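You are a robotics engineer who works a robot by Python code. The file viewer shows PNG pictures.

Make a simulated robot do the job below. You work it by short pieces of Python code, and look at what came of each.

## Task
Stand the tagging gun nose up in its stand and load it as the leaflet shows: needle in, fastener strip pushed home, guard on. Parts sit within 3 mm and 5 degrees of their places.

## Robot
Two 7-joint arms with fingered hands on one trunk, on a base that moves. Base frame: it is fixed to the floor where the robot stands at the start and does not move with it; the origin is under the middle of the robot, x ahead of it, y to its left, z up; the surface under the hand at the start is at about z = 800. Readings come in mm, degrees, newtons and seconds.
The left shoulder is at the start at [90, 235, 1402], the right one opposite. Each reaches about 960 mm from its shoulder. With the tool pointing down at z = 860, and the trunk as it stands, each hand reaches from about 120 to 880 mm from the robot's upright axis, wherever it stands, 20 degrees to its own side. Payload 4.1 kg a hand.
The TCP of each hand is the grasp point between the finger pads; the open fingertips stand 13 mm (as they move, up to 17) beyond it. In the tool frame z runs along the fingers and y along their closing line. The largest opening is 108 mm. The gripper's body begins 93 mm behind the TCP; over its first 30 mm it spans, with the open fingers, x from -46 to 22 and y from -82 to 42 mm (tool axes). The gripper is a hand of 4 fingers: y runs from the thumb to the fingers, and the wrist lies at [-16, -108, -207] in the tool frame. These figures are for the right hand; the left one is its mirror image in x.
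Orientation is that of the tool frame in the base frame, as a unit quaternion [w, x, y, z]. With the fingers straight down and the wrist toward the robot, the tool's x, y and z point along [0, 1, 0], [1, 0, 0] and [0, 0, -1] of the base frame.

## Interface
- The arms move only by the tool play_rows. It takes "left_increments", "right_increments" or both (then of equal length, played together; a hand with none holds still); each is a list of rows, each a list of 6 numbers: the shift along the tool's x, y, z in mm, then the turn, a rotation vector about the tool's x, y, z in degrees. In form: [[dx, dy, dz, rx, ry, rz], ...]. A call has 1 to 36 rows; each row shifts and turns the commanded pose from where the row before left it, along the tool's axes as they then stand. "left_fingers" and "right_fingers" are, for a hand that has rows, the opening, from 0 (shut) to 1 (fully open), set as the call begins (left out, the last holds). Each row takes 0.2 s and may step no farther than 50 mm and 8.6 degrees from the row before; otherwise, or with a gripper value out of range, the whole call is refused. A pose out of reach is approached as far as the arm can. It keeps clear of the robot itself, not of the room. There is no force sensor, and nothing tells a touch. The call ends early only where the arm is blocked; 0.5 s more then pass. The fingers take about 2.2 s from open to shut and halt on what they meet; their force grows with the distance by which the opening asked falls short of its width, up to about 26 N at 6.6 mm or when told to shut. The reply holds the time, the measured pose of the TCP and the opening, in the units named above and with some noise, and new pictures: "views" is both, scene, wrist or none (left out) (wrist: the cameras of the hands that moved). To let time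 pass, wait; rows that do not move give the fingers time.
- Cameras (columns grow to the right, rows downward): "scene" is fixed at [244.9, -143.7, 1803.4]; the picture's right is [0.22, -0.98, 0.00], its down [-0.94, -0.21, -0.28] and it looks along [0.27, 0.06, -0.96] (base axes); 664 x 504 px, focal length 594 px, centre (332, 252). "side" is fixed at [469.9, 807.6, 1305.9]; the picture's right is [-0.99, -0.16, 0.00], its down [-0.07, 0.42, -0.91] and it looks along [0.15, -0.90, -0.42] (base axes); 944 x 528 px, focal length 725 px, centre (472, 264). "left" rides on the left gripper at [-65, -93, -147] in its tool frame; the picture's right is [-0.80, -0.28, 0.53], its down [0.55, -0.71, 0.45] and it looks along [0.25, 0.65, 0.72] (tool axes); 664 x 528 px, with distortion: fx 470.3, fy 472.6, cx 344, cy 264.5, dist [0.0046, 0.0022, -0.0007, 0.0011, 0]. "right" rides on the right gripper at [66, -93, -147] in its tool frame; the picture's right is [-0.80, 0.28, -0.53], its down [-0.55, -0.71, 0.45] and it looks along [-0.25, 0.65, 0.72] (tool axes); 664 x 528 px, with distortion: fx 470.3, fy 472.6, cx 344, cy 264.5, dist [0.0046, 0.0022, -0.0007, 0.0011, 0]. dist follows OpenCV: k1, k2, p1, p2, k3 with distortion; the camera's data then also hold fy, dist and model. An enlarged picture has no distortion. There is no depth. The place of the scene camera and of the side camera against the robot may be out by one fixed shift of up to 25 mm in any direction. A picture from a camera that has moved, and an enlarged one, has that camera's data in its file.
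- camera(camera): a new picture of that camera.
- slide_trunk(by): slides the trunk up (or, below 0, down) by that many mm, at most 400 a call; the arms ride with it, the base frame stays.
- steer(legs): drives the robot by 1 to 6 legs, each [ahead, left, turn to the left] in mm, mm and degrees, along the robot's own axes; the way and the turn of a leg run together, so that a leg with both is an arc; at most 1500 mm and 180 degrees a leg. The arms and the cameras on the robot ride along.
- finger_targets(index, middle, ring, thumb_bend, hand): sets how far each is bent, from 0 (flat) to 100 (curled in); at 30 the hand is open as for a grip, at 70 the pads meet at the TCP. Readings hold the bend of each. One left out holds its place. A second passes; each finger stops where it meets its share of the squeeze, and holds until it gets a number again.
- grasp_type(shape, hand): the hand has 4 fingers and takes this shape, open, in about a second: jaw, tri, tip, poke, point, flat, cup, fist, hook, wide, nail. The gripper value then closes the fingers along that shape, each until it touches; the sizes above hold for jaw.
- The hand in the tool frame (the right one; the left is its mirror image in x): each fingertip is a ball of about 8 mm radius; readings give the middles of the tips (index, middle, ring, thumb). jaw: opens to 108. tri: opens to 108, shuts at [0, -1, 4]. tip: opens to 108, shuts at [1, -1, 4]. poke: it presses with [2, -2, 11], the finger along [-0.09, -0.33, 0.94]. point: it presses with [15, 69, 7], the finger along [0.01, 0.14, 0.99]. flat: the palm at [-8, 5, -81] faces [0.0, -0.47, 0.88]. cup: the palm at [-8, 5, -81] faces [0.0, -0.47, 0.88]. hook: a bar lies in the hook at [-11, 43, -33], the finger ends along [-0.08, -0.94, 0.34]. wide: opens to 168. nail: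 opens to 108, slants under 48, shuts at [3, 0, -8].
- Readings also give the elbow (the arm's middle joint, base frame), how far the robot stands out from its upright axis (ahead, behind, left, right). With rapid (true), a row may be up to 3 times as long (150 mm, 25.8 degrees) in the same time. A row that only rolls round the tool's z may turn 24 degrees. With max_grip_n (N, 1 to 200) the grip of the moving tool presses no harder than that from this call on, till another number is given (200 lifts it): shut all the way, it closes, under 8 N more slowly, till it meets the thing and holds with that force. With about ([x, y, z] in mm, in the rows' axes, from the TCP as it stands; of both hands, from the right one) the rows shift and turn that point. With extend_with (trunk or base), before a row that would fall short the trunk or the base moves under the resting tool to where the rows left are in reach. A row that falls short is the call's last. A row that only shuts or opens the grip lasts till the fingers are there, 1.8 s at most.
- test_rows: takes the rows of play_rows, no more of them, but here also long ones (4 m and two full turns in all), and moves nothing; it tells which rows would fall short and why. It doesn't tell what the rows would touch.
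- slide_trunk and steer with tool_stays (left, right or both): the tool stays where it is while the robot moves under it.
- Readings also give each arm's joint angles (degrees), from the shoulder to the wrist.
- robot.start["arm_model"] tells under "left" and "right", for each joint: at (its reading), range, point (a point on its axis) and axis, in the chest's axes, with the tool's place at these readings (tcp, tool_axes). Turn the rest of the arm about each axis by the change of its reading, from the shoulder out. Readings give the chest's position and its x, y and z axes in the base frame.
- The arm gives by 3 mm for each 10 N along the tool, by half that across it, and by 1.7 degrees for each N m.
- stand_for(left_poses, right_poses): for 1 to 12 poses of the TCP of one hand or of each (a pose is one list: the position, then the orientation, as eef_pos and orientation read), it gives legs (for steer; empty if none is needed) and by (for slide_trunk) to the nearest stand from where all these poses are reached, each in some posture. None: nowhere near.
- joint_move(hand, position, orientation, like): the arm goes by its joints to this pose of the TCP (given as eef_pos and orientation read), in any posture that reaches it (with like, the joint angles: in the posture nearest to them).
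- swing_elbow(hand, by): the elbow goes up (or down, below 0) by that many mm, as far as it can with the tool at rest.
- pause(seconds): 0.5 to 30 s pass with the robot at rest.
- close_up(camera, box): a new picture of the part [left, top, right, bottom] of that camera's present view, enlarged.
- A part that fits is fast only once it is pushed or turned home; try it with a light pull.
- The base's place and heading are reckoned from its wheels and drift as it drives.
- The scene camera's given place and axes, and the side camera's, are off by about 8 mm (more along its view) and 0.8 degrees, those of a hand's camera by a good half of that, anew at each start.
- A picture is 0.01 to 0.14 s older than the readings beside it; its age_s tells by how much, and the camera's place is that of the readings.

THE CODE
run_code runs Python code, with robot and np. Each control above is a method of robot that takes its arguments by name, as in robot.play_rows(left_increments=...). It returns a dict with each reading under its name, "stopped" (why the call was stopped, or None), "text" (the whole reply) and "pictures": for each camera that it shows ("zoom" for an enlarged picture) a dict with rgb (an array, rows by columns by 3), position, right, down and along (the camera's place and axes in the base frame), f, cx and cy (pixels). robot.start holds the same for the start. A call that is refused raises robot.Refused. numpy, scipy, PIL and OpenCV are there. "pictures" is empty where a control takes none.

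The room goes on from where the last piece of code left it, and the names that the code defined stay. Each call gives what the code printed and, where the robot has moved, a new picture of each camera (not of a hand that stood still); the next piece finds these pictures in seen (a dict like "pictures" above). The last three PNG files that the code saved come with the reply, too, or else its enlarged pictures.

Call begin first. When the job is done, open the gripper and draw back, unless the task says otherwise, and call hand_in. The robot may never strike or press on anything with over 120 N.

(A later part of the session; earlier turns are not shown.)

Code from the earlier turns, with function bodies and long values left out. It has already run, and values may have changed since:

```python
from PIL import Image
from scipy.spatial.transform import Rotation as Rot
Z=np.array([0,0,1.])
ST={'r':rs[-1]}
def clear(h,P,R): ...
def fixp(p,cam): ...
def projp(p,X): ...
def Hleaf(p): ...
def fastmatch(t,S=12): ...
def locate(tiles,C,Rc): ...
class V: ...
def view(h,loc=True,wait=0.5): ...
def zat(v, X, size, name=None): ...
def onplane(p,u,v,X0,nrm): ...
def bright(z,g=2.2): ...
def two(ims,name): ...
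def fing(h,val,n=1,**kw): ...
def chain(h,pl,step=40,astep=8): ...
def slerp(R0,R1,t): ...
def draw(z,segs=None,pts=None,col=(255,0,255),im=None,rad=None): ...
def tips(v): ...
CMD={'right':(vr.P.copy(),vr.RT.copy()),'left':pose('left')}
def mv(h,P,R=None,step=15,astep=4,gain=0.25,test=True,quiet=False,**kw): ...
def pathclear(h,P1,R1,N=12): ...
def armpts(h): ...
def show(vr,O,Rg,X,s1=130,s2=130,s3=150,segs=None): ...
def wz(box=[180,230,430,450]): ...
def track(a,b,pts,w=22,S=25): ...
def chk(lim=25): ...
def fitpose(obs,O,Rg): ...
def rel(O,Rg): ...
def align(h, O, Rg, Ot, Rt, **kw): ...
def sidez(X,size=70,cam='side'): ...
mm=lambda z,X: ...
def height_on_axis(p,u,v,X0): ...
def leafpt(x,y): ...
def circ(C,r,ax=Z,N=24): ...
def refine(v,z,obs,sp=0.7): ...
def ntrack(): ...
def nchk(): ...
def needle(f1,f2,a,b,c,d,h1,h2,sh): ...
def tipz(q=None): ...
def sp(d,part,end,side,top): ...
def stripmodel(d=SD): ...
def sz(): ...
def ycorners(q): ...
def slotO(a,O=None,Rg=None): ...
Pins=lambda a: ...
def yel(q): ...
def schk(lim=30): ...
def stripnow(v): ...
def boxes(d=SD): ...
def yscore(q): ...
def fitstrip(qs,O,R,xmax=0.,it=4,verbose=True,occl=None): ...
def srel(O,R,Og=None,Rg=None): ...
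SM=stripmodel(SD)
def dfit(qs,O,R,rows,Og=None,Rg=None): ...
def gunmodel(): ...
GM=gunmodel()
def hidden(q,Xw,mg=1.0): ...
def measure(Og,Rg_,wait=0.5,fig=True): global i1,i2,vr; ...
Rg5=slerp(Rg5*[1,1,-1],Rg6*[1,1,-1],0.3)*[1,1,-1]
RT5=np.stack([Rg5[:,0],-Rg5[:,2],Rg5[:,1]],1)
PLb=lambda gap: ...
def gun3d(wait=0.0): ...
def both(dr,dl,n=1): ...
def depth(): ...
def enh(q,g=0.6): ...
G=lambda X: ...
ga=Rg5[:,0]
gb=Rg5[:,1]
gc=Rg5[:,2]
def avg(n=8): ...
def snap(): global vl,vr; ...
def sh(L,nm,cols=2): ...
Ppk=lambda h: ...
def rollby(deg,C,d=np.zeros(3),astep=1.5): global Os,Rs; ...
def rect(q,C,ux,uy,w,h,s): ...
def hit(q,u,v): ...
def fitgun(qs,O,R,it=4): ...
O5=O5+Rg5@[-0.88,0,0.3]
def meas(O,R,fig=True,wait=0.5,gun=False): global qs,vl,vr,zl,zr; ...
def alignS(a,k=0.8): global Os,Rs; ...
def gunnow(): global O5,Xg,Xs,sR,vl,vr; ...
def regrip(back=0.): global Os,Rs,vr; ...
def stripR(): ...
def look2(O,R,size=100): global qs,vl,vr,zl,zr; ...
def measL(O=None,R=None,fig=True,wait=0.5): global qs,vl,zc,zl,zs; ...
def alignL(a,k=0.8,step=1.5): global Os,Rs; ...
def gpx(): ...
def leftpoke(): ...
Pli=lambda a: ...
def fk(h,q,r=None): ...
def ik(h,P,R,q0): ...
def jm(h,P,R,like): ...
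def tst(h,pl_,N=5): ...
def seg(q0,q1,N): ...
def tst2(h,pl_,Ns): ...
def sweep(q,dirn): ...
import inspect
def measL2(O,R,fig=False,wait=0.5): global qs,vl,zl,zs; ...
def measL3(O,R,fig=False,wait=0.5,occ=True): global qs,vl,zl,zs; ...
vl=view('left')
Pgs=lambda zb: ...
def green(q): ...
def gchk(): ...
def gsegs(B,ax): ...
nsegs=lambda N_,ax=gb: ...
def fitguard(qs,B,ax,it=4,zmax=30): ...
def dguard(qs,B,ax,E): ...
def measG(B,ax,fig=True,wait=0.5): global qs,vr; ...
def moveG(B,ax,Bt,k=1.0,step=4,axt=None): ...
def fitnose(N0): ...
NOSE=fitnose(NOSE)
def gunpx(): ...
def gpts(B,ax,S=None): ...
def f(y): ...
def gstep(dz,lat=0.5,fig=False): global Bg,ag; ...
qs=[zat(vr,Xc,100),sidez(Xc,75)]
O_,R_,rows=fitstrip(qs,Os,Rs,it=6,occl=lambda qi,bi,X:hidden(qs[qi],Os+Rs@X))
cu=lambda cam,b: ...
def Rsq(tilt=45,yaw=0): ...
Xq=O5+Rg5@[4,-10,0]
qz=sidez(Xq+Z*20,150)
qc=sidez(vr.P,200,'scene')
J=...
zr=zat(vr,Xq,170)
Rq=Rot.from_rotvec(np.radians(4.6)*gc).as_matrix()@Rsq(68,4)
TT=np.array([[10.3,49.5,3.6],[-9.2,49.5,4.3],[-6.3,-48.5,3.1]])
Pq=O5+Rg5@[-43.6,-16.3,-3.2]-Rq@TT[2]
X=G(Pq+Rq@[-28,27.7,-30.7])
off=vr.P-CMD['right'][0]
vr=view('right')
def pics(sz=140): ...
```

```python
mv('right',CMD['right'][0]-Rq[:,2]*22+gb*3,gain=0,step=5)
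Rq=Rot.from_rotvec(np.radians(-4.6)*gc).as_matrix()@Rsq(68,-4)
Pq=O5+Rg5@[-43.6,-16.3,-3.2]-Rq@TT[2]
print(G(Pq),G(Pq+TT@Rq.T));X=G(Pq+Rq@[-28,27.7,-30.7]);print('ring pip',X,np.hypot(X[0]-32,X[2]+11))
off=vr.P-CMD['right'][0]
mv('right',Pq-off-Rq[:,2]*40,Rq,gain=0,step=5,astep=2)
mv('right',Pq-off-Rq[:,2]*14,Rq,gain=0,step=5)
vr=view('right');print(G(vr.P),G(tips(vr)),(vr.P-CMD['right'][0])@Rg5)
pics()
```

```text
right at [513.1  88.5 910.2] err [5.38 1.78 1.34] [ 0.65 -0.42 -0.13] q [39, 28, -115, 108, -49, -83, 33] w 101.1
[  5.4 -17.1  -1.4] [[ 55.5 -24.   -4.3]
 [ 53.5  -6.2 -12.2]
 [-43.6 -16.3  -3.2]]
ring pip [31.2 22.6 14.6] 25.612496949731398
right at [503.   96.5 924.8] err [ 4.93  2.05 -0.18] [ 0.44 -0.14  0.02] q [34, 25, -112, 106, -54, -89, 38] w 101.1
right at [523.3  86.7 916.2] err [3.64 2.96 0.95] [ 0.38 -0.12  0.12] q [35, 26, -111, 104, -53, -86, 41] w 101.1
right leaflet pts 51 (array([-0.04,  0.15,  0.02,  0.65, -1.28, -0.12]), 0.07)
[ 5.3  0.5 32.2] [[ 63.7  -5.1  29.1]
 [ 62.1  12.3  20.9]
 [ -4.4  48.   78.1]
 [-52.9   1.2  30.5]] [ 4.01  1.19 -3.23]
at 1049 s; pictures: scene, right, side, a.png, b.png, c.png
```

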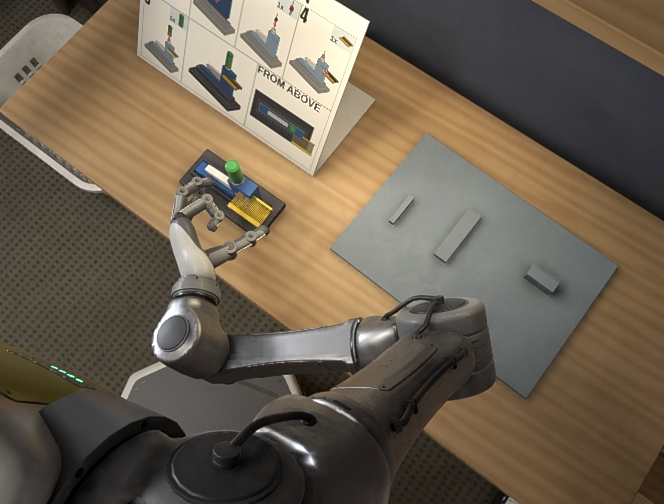

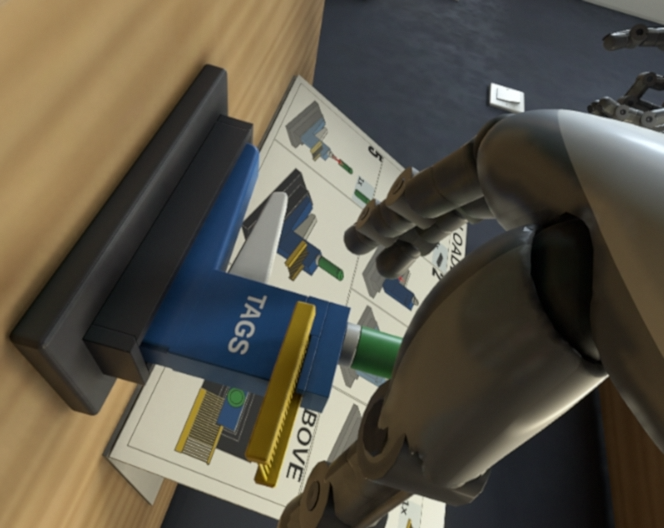

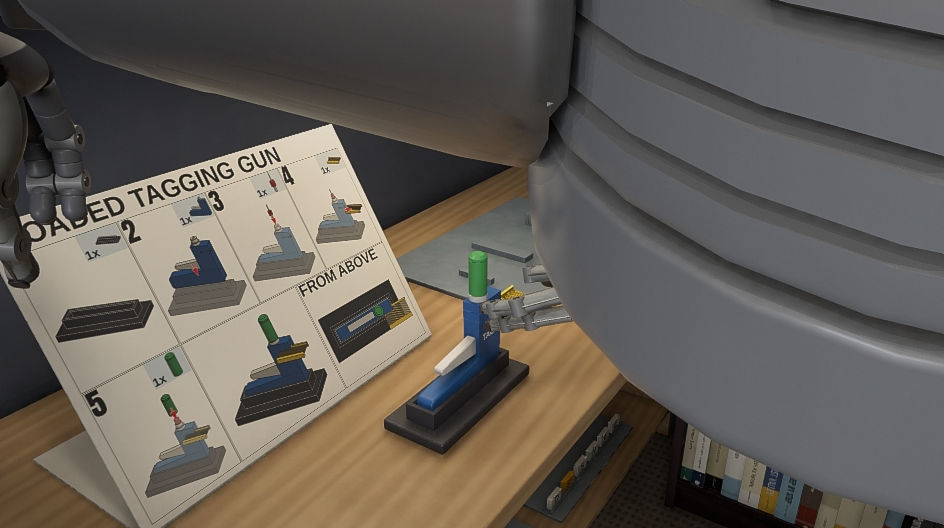

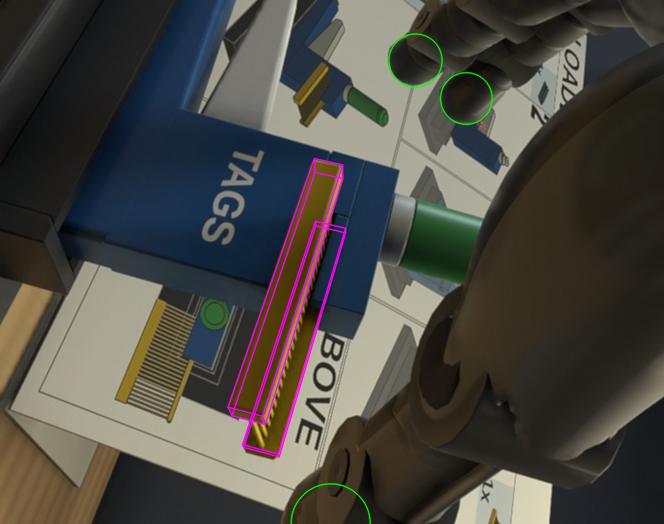

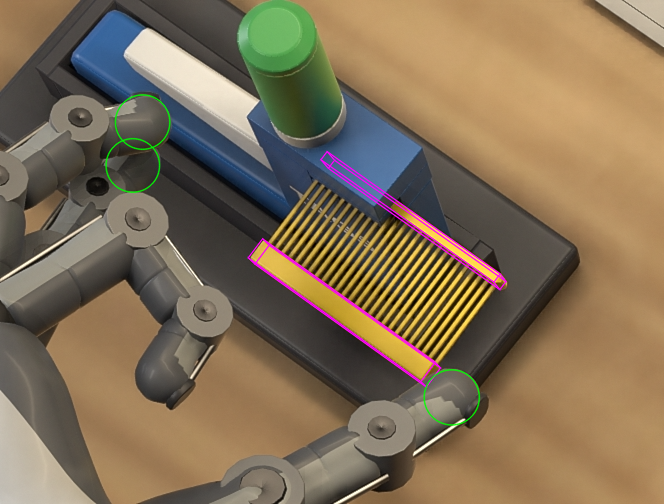

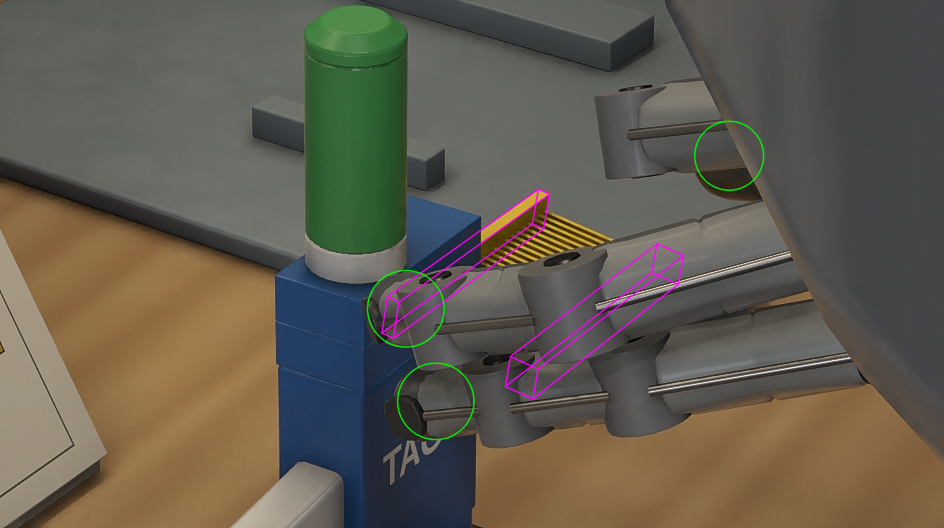

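```python
off=vr.P-CMD['right'][0]
mv('right',Pq-off-Rq[:,2]*10,Rq,gain=0,step=5)
vr=view('right');print(G(vr.P),G(tips(vr)).tolist())
off=vr.P-CMD['right'][0]
mv('right',Pq-off,Rq,gain=0,step=3)
vr=view('right');print(G(vr.P),G(tips(vr)).tolist())
pics()
```

```text
right at [544.8  77.  902. ] err [2.72 2.94 0.45] [ 0.36 -0.19  0.09] q [37, 27, -111, 101, -52, -83, 44] w 101.1
right leaflet pts 33 (array([-0.03,  0.02,  0.04,  0.69, -0.02, -0.07]), 0.04)
[  6.2 -13.3   8.5] [[64.5, -18.9, 5.4], [62.9, -1.4, -2.8], [-3.6, 34.1, 54.4], [-52.0, -12.6, 6.8]]
right at [556.6  72.1 899.3] err [5.82 2.86 1.51] [ 0.4  -0.29  0.01] q [37, 28, -110, 100, -52, -82, 45] w 101.1
right leaflet pts 35 (array([-0.02,  0.08,  0.06, -0.51, -0.99, -0.27]), 0.04)
[  5.4 -17.1  -2.3] [[63.7, -22.8, -5.4], [62.1, -5.3, -13.6], [-4.4, 30.2, 43.6], [-52.8, -16.5, -4.0]]
at 1053 s; pictures: scene, right, side, a.png, b.png, c.png
```

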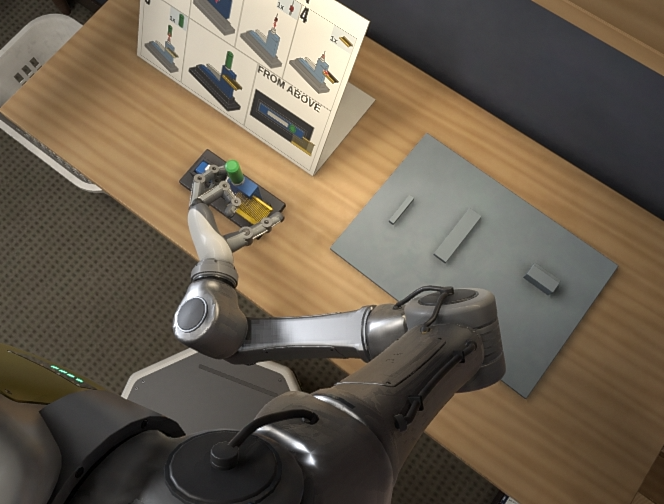

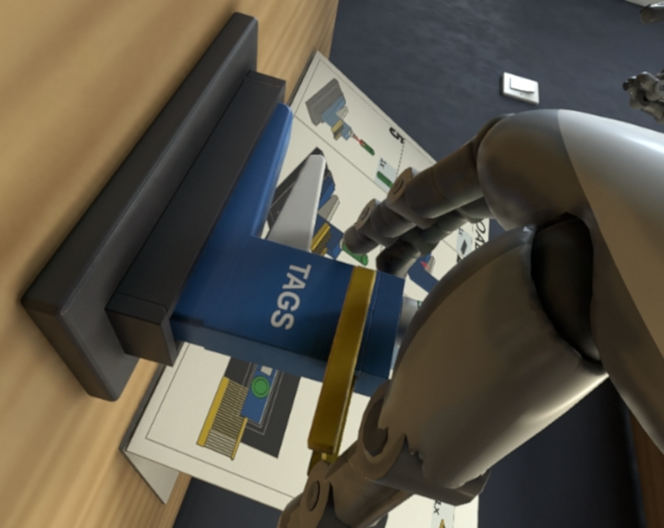

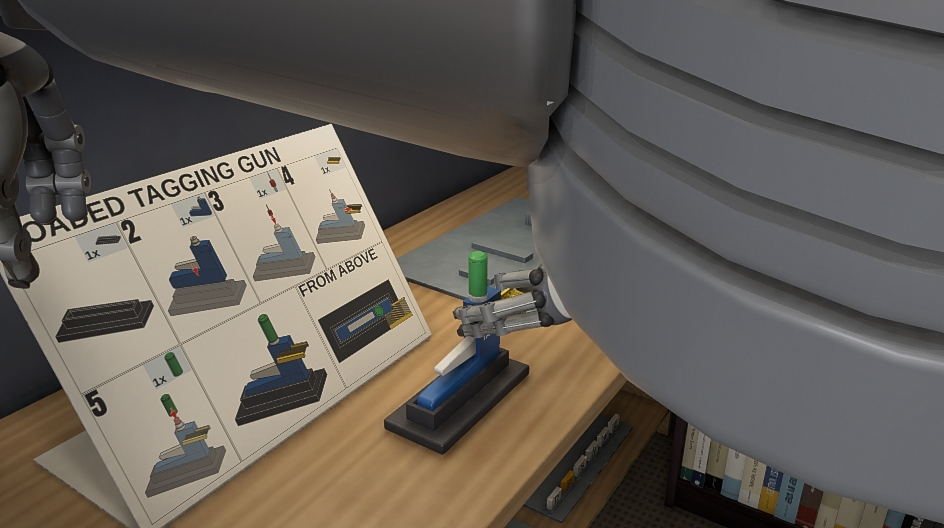

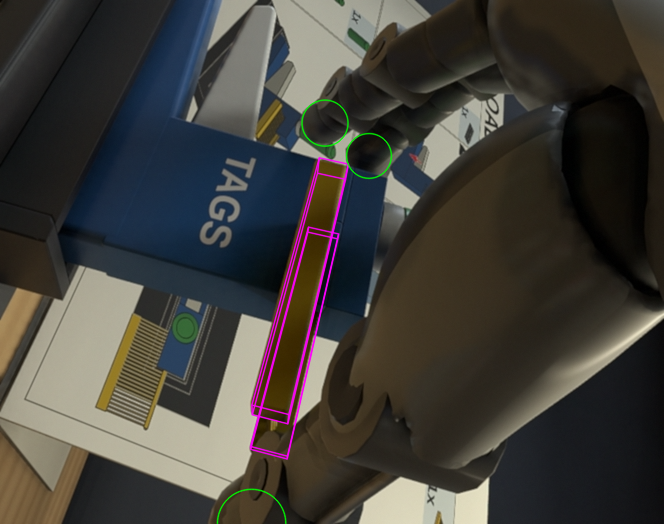

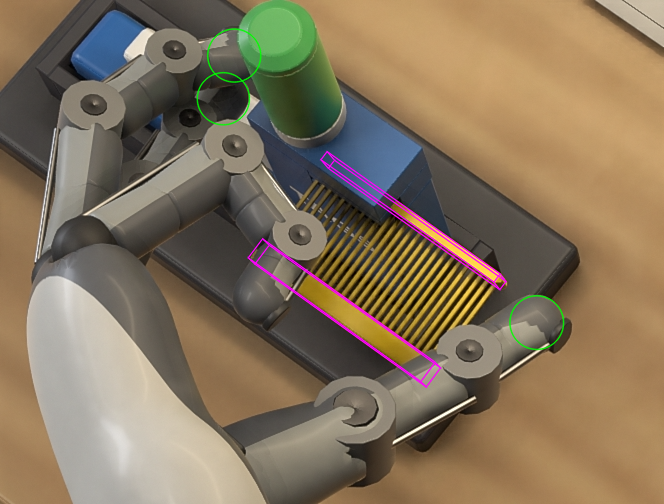

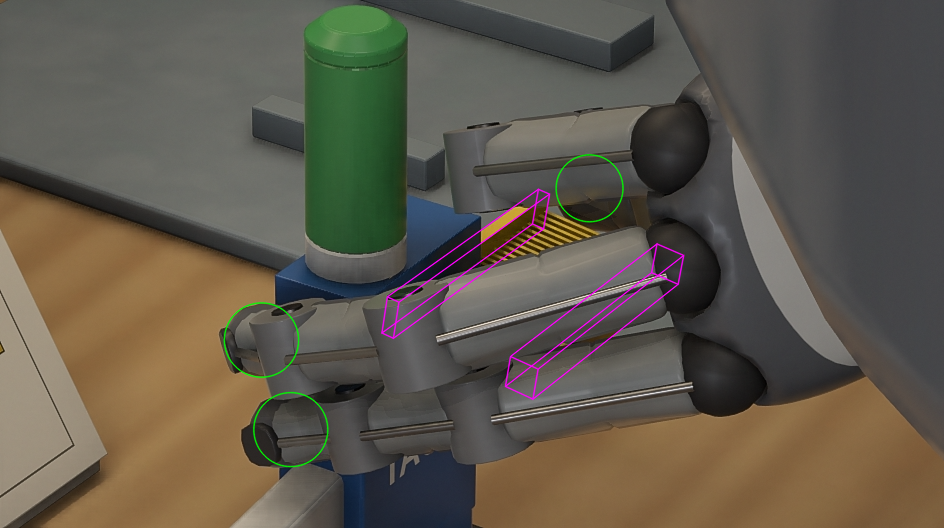

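```python
sR=sidez(NOSE+gb*25,60);gp=projp(sR,np.array([NOSE+gb*37,NOSE+gb*30-gc*10]));print(gp)
def gunpx(): 
    t=track(sR,sidez(NOSE+gb*25,60),gp[:1],w=60,S=50);print('  guard px (8.8/mm)',t);return t
fing('right',0.815,max_grip_n=4)
vr=view('right');print(G(vr.P),G(tips(vr)).tolist());gunpx()
pics(110)
```

```text
[[470.32 181.27]
 [409.18 210.89]]
open 0.815 89.6 [37.0, 37.0, 95.0, 37.0] [[9.5, 51.8, 5.1], [-8.7, 51.8, 3.3], [-27.5, -8.7, -60.1], [-6.3, -52.2, 2.9]]
right leaflet pts 33 (array([-0.02,  0.08,  0.05, -0.55, -0.87, -0.26]), 0.04)
[  5.4 -17.1  -2.2] [[57.7, -23.3, -6.9], [55.8, -5.8, -12.0], [-4.4, 30.2, 43.7], [-47.3, -17.0, -3.7]]
  guard px (8.8/mm) [(-0.0, -0.0, 1.0)]
at 1055 s; pictures: scene, right, side, a.png, b.png, c.png
```

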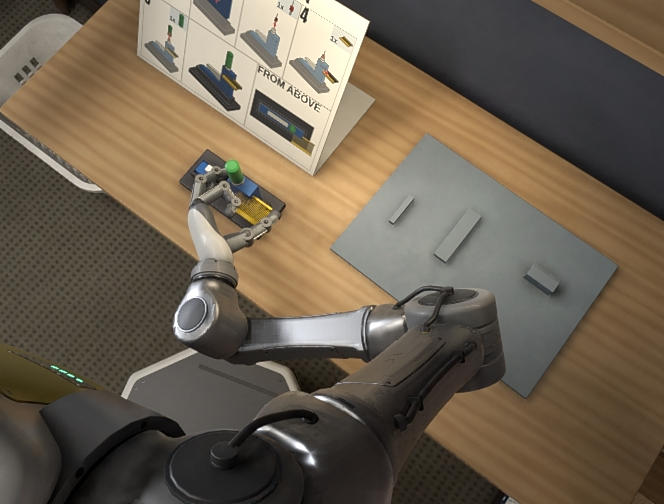

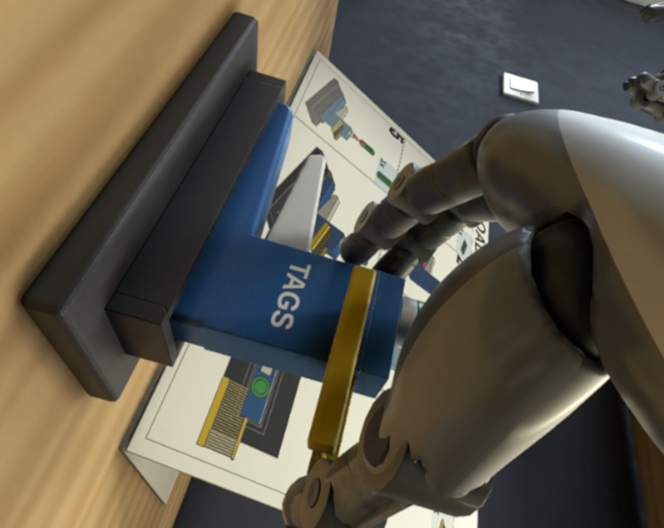

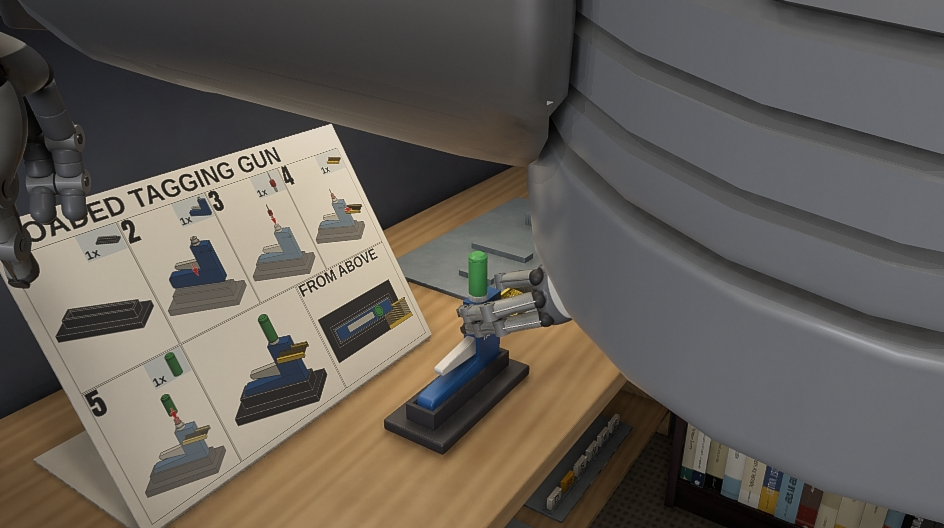

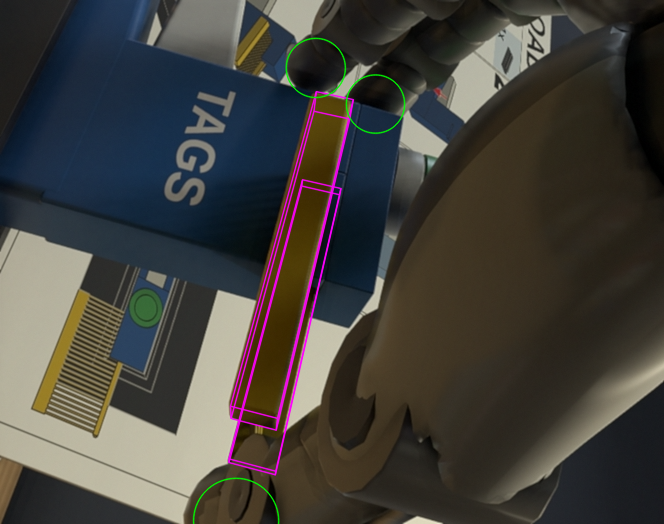

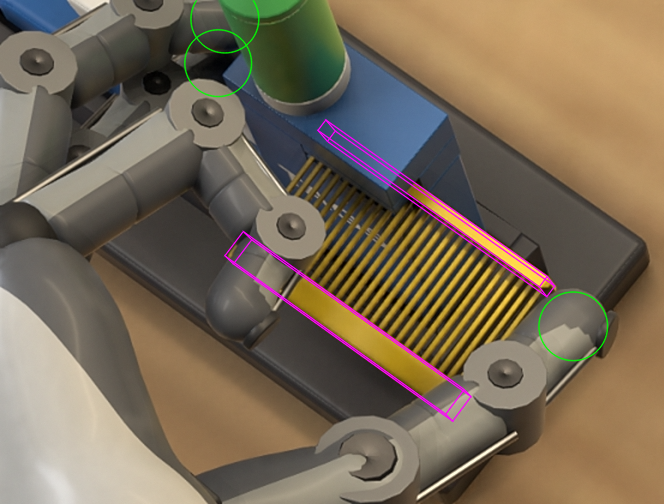

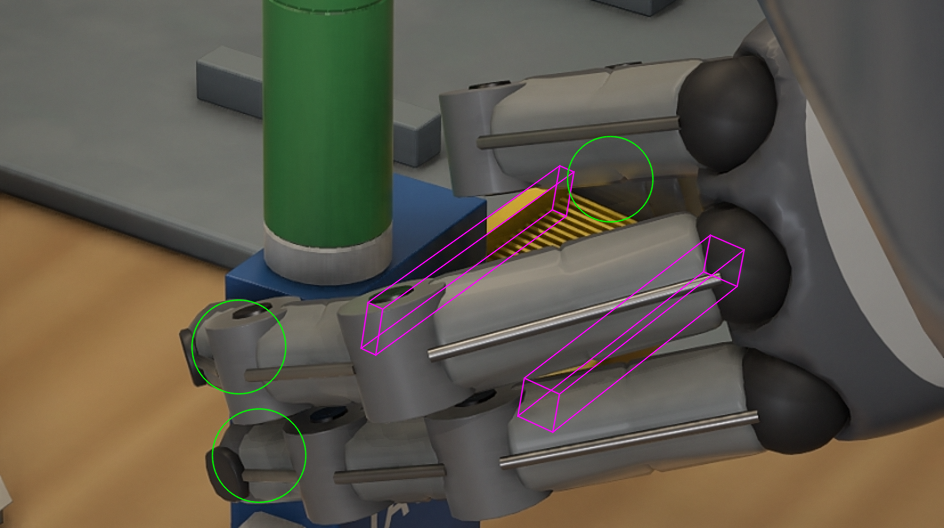

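```python
fing('right',0.66,max_grip_n=4)
vr=view('right',wait=1.0);print(ST['r']['right_grip_width'],G(vr.P),G(tips(vr)).tolist());gunpx()
pics(110)
```

```text
open 0.66 81.5 [41.0, 40.0, 100.0, 39.0] [[8.7, 45.7, 4.2], [-9.9, 48.0, 3.4], [-27.5, -5.8, -68.5], [-4.9, -48.7, 3.2]]
right leaflet pts 33 (array([-0.02,  0.  ,  0.01, -0.51, -0.78, -0.51]), 0.07)
79.7 [  5.4 -17.2  -2.2] [[51.6, -22.8, -5.9], [51.9, -5.2, -12.3], [-1.3, 33.6, 51.3], [-42.7, -17.8, -3.6]]
  guard px (8.8/mm) [(-2.1, 0.6, 0.99)]
at 1067 s; pictures: scene, right, side, a.png, b.png, c.png
```

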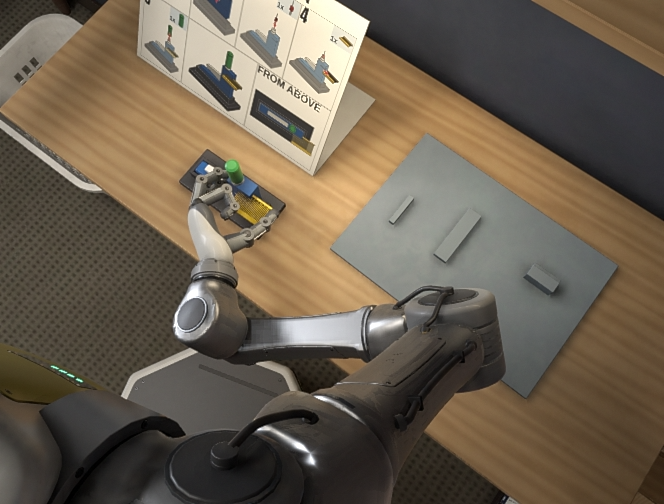

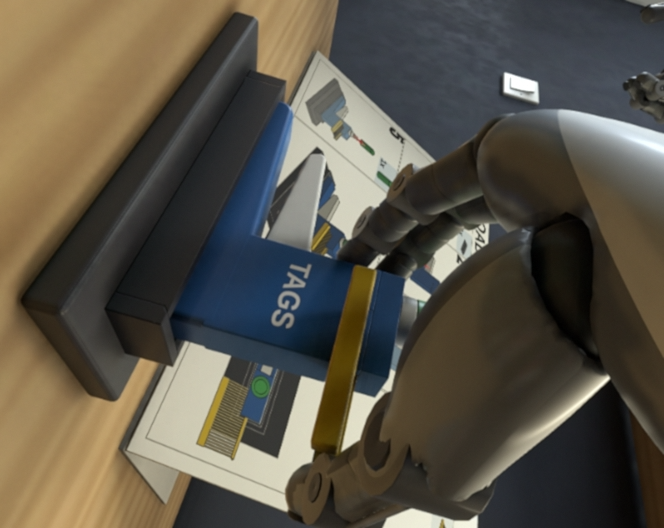

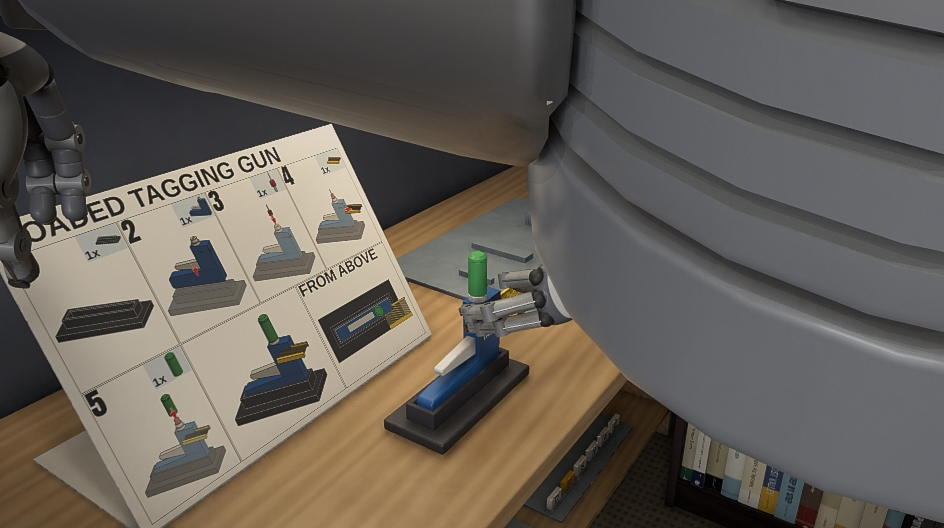

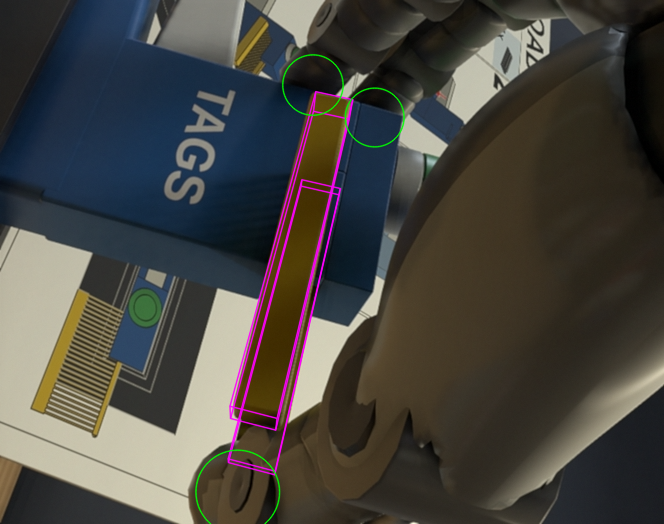

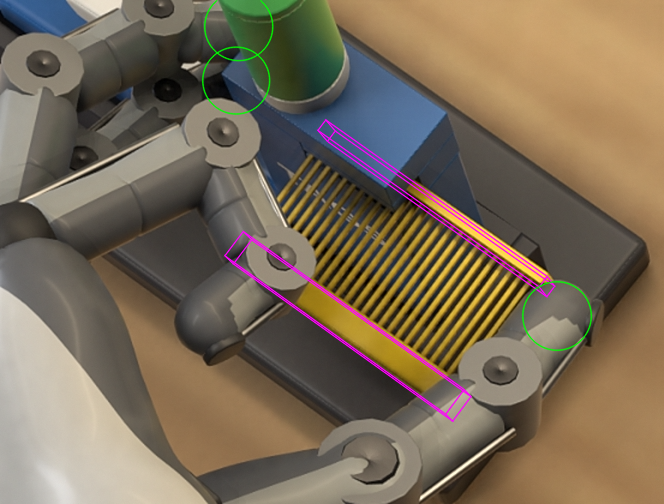

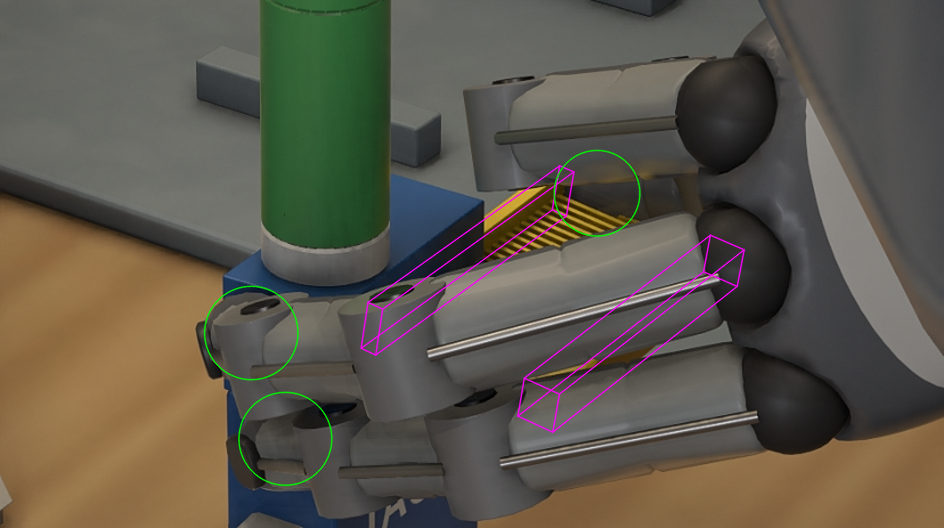

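```python
cb=[270,230,420,500]
ims=[cu('right',cb)]
for F,op in((10,0.66),(17,0.64),(200,0.62)):
    fing('right',op,max_grip_n=F);ST['r']=robot.pause(seconds=1.0);print(F,ST['r']['right_grip_width'],ST['r']['right_fingertips']);t=gunpx();ims.append(cu('right',cb))
    if ST['r']['right_grip_width']<74 or abs(t[0][0])>20: break
vr=view('right',wait=0);print(G(tips(vr)).tolist());pics(110)
Image.fromarray(np.hstack([q['rgb'][:,150:520] if q['rgb'].shape[1]>600 else q['rgb'] for q in ims])).save('c.png')
```

```text
open 0.66 79.0 [42.0, 41.0, 100.0, 41.0] [[10.0, 44.9, 5.4], [-8.7, 48.1, 4.2], [-27.2, -4.6, -70.5], [-5.1, -47.7, 3.0]]
10 77.0 [[9.6, 45.3, 4.3], [-8.7, 48.1, 4.2], [-26.4, -3.5, -70.9], [-5.1, -47.7, 3.0]]
  guard px (8.8/mm) [(-1.0, 0.8, 0.99)]
open 0.64 76.0 [42.0, 41.0, 100.0, 42.0] [[9.6, 45.3, 4.3], [-8.7, 48.1, 4.2], [-26.4, -3.5, -70.9], [-4.8, -47.1, 3.3]]
17 76.0 [[9.6, 45.3, 4.3], [-8.7, 48.1, 4.2], [-26.4, -3.5, -70.9], [-4.8, -47.1, 3.3]]
  guard px (8.8/mm) [(-2.3, 0.2, 0.99)]
open 0.62 72.5 [43.0, 41.0, 100.0, 46.0] [[10.0, 43.6, 4.3], [-8.7, 48.1, 4.2], [-26.4, -3.5, -70.9], [-4.8, -47.1, 3.3]]
200 73.5 [[10.0, 43.6, 4.3], [-8.7, 48.1, 4.2], [-26.4, -3.5, -70.9], [-4.7, -45.7, 1.3]]
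  guard px (8.8/mm) [(-6.4, -1.8, 0.99)]
right leaflet pts 34 (array([-0.08,  0.04,  0.05, -0.55,  0.02, -0.14]), 0.05)
[[49.8, -24.0, -5.1], [52.2, -6.3, -12.3], [1.1, 33.8, 53.9], [-40.5, -17.4, -1.9]]
at 1087 s; pictures: scene, right, side, a.png, b.png, c.png
```

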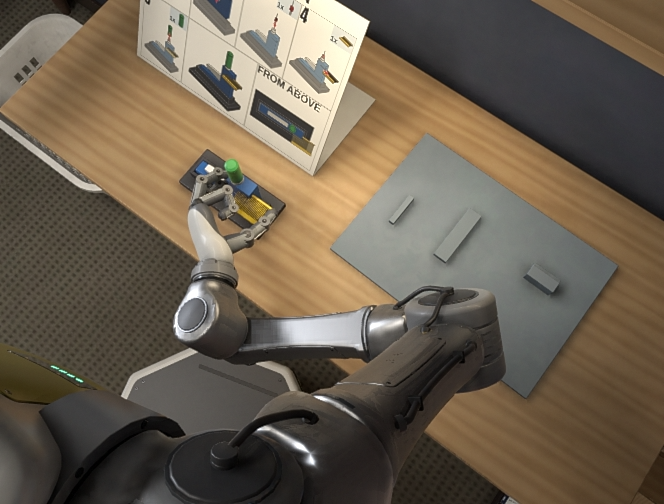

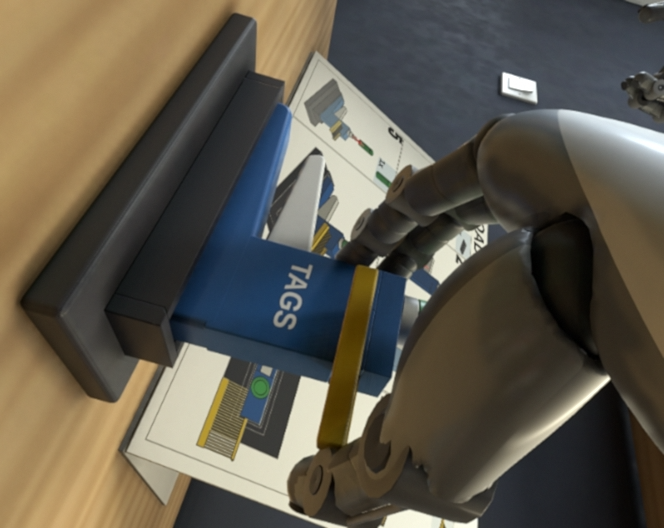

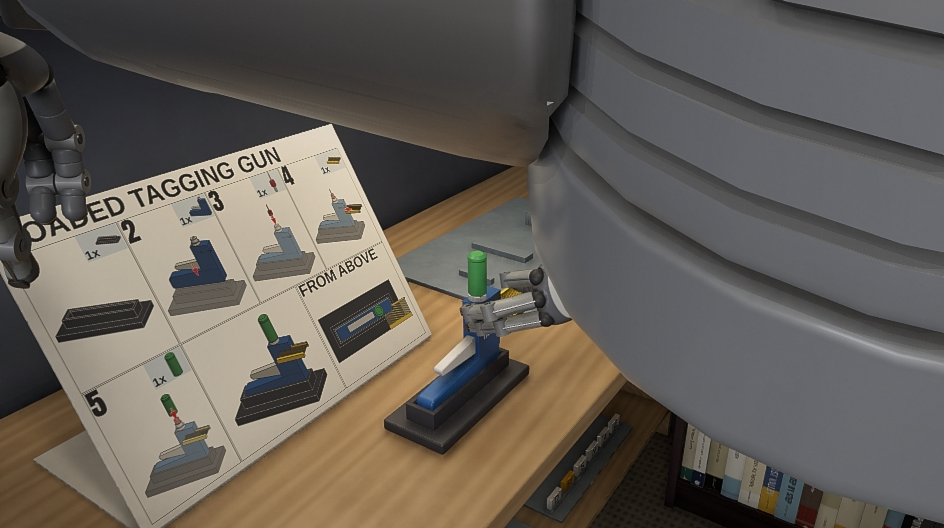

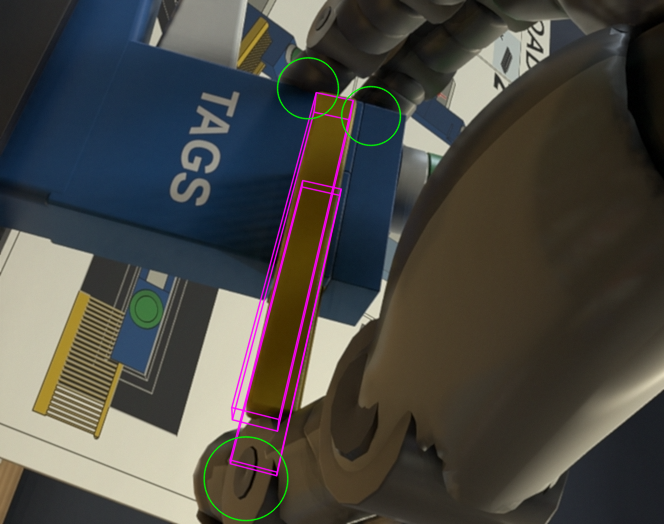

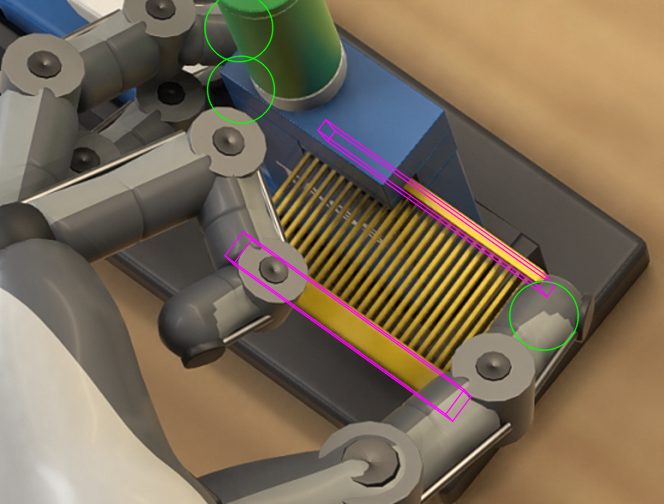

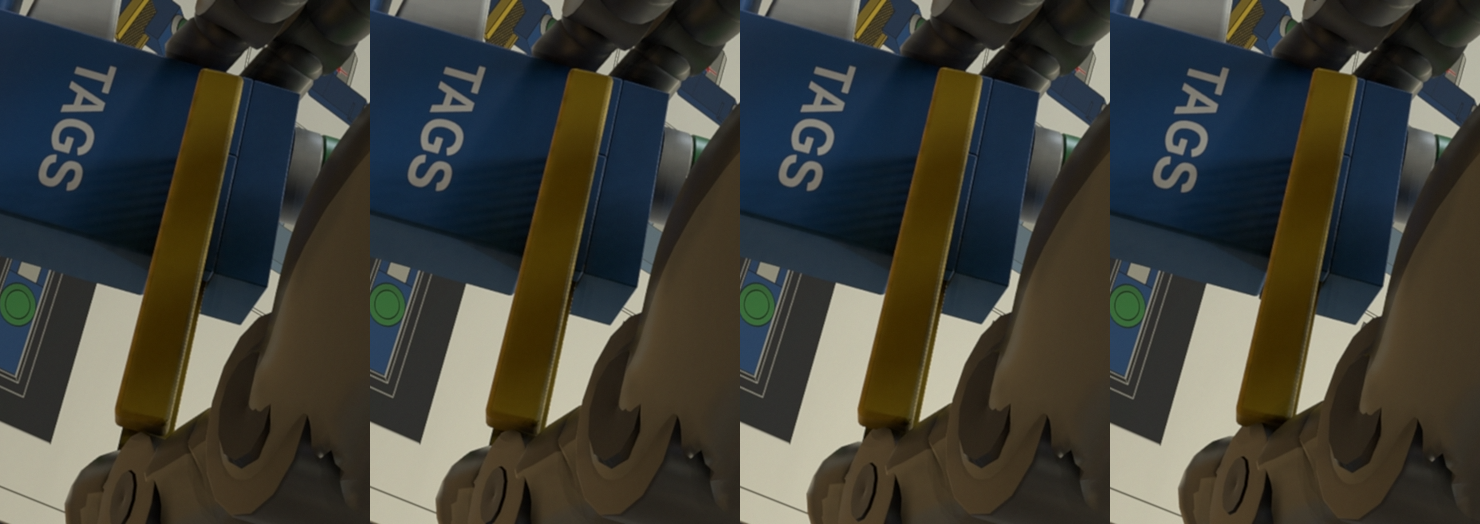

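```python
def measR(O,R,fig=False,wait=0.5,cams=('right','scene')):
    global vr,vl,qs
    Xc=slotO(24.5)+RT5@[-28,-14,0];qs=[]
    for c_ in cams:
        if c_=='right': vr=view('right',wait=wait);qs.append(zat(vr,Xc,95))
        elif c_=='left': vl=view('left',wait=0);qs.append(zat(vl,Xc,95))
        else: qs.append(sidez(Xc,95,c_))
    O2,R2,rows=fitstrip(qs,O,R,it=6,occl=lambda qi,bi,X:hidden(qs[qi],O+R@X));srel(O2,R2)
    if fig: dfit(qs,O2,R2,rows)
    return O2,R2
measR(O_,R_,wait=0)
fing('right',0.66,max_grip_n=5);fing('right',0.84);gunpx()
O_,R_=measR(O_,R_,fig=True);print(G(tips(vr)).tolist())
```

```text
right leaflet pts 34 (array([-0.07,  0.04,  0.05, -0.55,  0.01, -0.13]), 0.04)
  strip fit n [65, 47] med 0.079
  nose along/out/up [25.34 -0.45  5.5 ]  rot about e,n,z [-14.99  -0.86   0.38]
open 0.66 77.7 [42.0, 41.0, 95.0, 41.0] [[8.7, 45.1, 3.9], [-9.7, 47.4, 3.8], [-27.0, -8.5, -60.0], [-5.3, -49.7, 1.3]]
open 0.84 90.4 [36.0, 37.0, 95.0, 37.0] [[8.7, 52.6, 3.8], [-8.7, 53.3, 3.9], [-27.0, -8.5, -60.0], [-6.9, -50.9, 2.6]]
  guard px (8.8/mm) [(-2.6, 0.7, 0.99)]
right leaflet pts 32 (array([-0.05,  0.03,  0.01, -0.48,  0.24, -0.77]), 0.04)
  strip fit n [66, 42] med 0.083
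  nose along/out/up [24.83  0.45  0.22]  rot about e,n,z [-7.78  0.1   0.15]
[[58.5, -21.9, -6.1], [57.4, -5.9, -12.7], [-4.1, 29.9, 43.7], [-47.9, -17.1, -4.3]]
at 1090 s; pictures: scene, right, side, a.png, b.png
```

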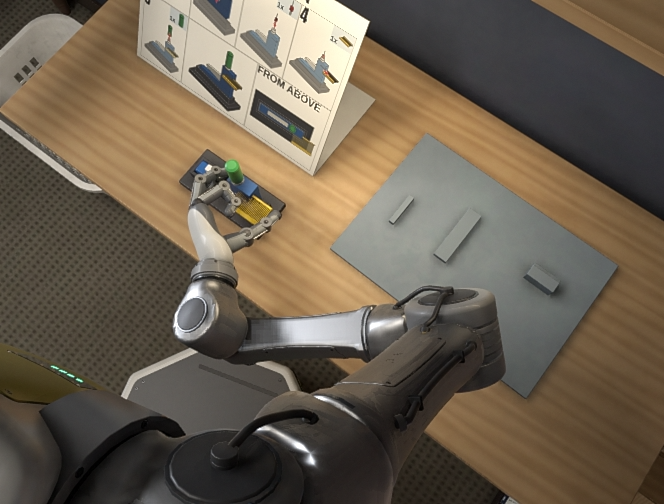

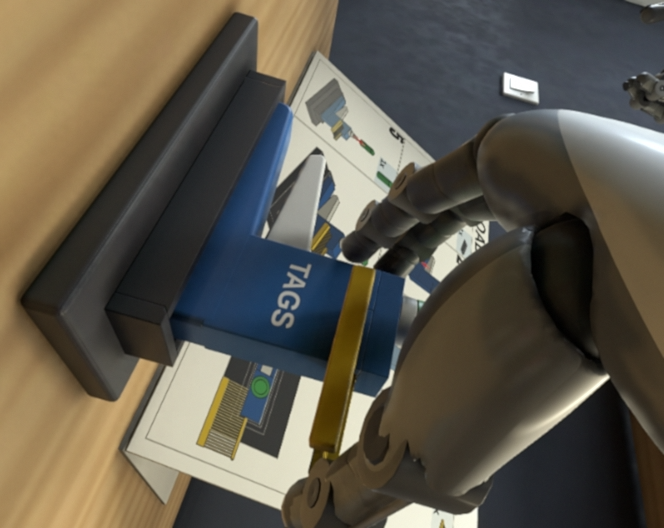

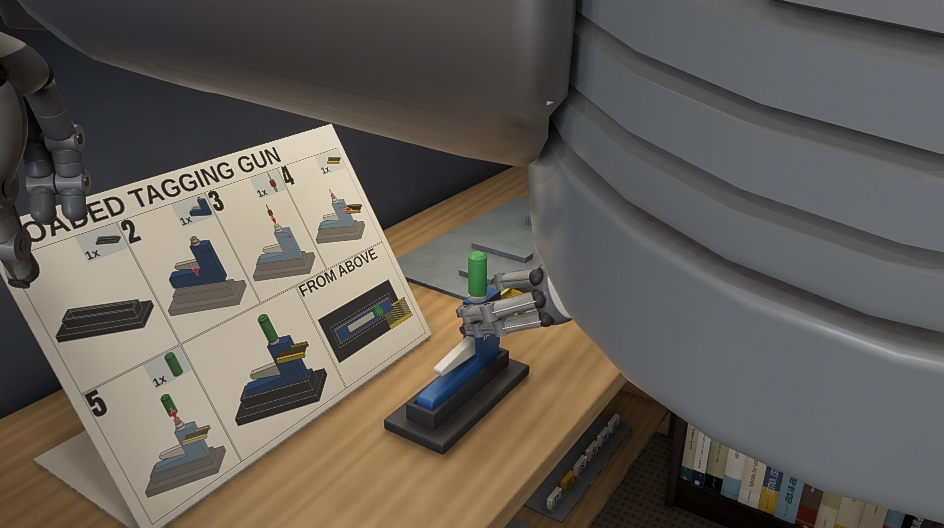

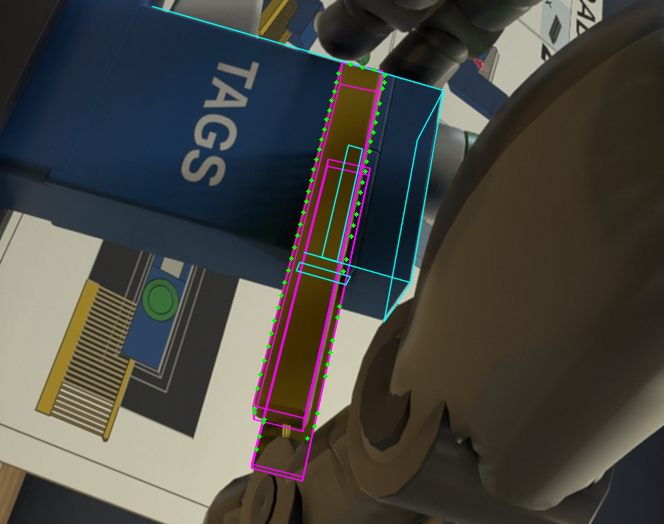

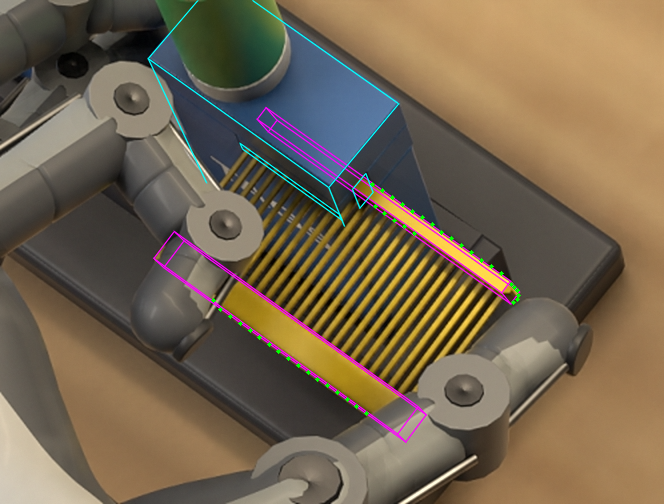

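```python
src=inspect.getsource(fitstrip).replace('def fitstrip(','def fitstripP(').replace("return np.r_[np.concatenate(out),y*0.02]","return np.r_[np.concatenate(out),y*0.02,np.tile(np.r_[((O+y[3:]-slotO(25))@Rg5)[1:],((O+y[3:]+Rr@[-25,0,0]-slotO(0))@Rg5)[1:]]*0.15,6)]")
exec(src)
def measP(fig=False,wait=0.5):
    global vr,qs,O_,R_
    Xc=slotO(24.5)+RT5@[-28,-14,0];vr=view('right',wait=wait);qs=[zat(vr,Xc,95),sidez(Xc,95,'scene')];best=None
    for ro,pi in((-7.5,0),(-5,-1.5),(-2.5,0),(0,-1.5),(0,1),(3,0)):
        O1=slotO(25);R1=Rot.from_rotvec(np.radians(ro)*ga+np.radians(pi)*RT5[:,1]).as_matrix()@RT5
        O2,R2,rows=fitstripP(qs,O1,R1,it=5,verbose=False,occl=lambda qi,bi,X:hidden(qs[qi],O1+R1@X) or (qi==0 and bi==0))
        res=np.array([abs((projp(qs[r[0]],O2+R2@r[1])[0]-r[2])@r[3]) for r in rows]);sc=(res<1.5).sum()-10*np.linalg.norm(((O2-slotO(25))@Rg5)[1:])
        if best is None or sc>best[0]: best=(sc,O2,R2,rows)
    sc,O_,R_,rows=best;print('  sc',round(sc),end='');d,w=srel(O_,R_)
    print('  tips',G(tips(vr)[[0,1,3]]).tolist(),'w',ST['r']['right_grip_width'],end='');gunpx()
    if fig: dfit(qs,O_,R_,rows)
    return w
def twist(deg,C=None,d=np.zeros(3),astep=1.0):
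    off=vr.P-CMD['right'][0];C=(O5+Rg5@[0,-16,-6] if C is None else C)-off
    D=Rot.from_rotvec(np.radians(deg)*ga).as_matrix();P,R=CMD['right']
    mv('right',C+D@(P-C)+d,D@R,gain=0,test=False,step=2,astep=astep,quiet=True)
measP(wait=0)
twist(-9,d=gb*1.0,astep=2)
vr=view('right');print(G(tips(vr)).tolist(),np.round(Rg5.T@vr.RT[:,2],2),clear('right',vr.P,vr.RT));pics(110)
```

```text
right leaflet pts 32 (array([-0.05,  0.03,  0.01, -0.48,  0.24, -0.77]), 0.04)
  sc 64  nose along/out/up [24.79  0.12  0.93]  rot about e,n,z [-8.88  0.18  0.45]
  tips [[58.5, -21.9, -6.1], [57.4, -5.9, -12.7], [-47.9, -17.1, -4.3]] w 91.7  guard px (8.8/mm) [(-2.3, 0.8, 0.99)]
right leaflet pts 47 (array([ 0.05,  0.07, -0.03,  0.42,  0.18,  0.07]), 0.04)
[[58.0, -20.6, -7.4], [56.8, -3.7, -11.5], [-4.6, 22.7, 49.9], [-48.4, -16.4, -4.8]] [-0.03 -0.23 -0.97] (np.float64(139.06041868849957), np.float64(54.61688624358919))
at 1092 s; pictures: scene, right, side, a.png, b.png, c.png
```

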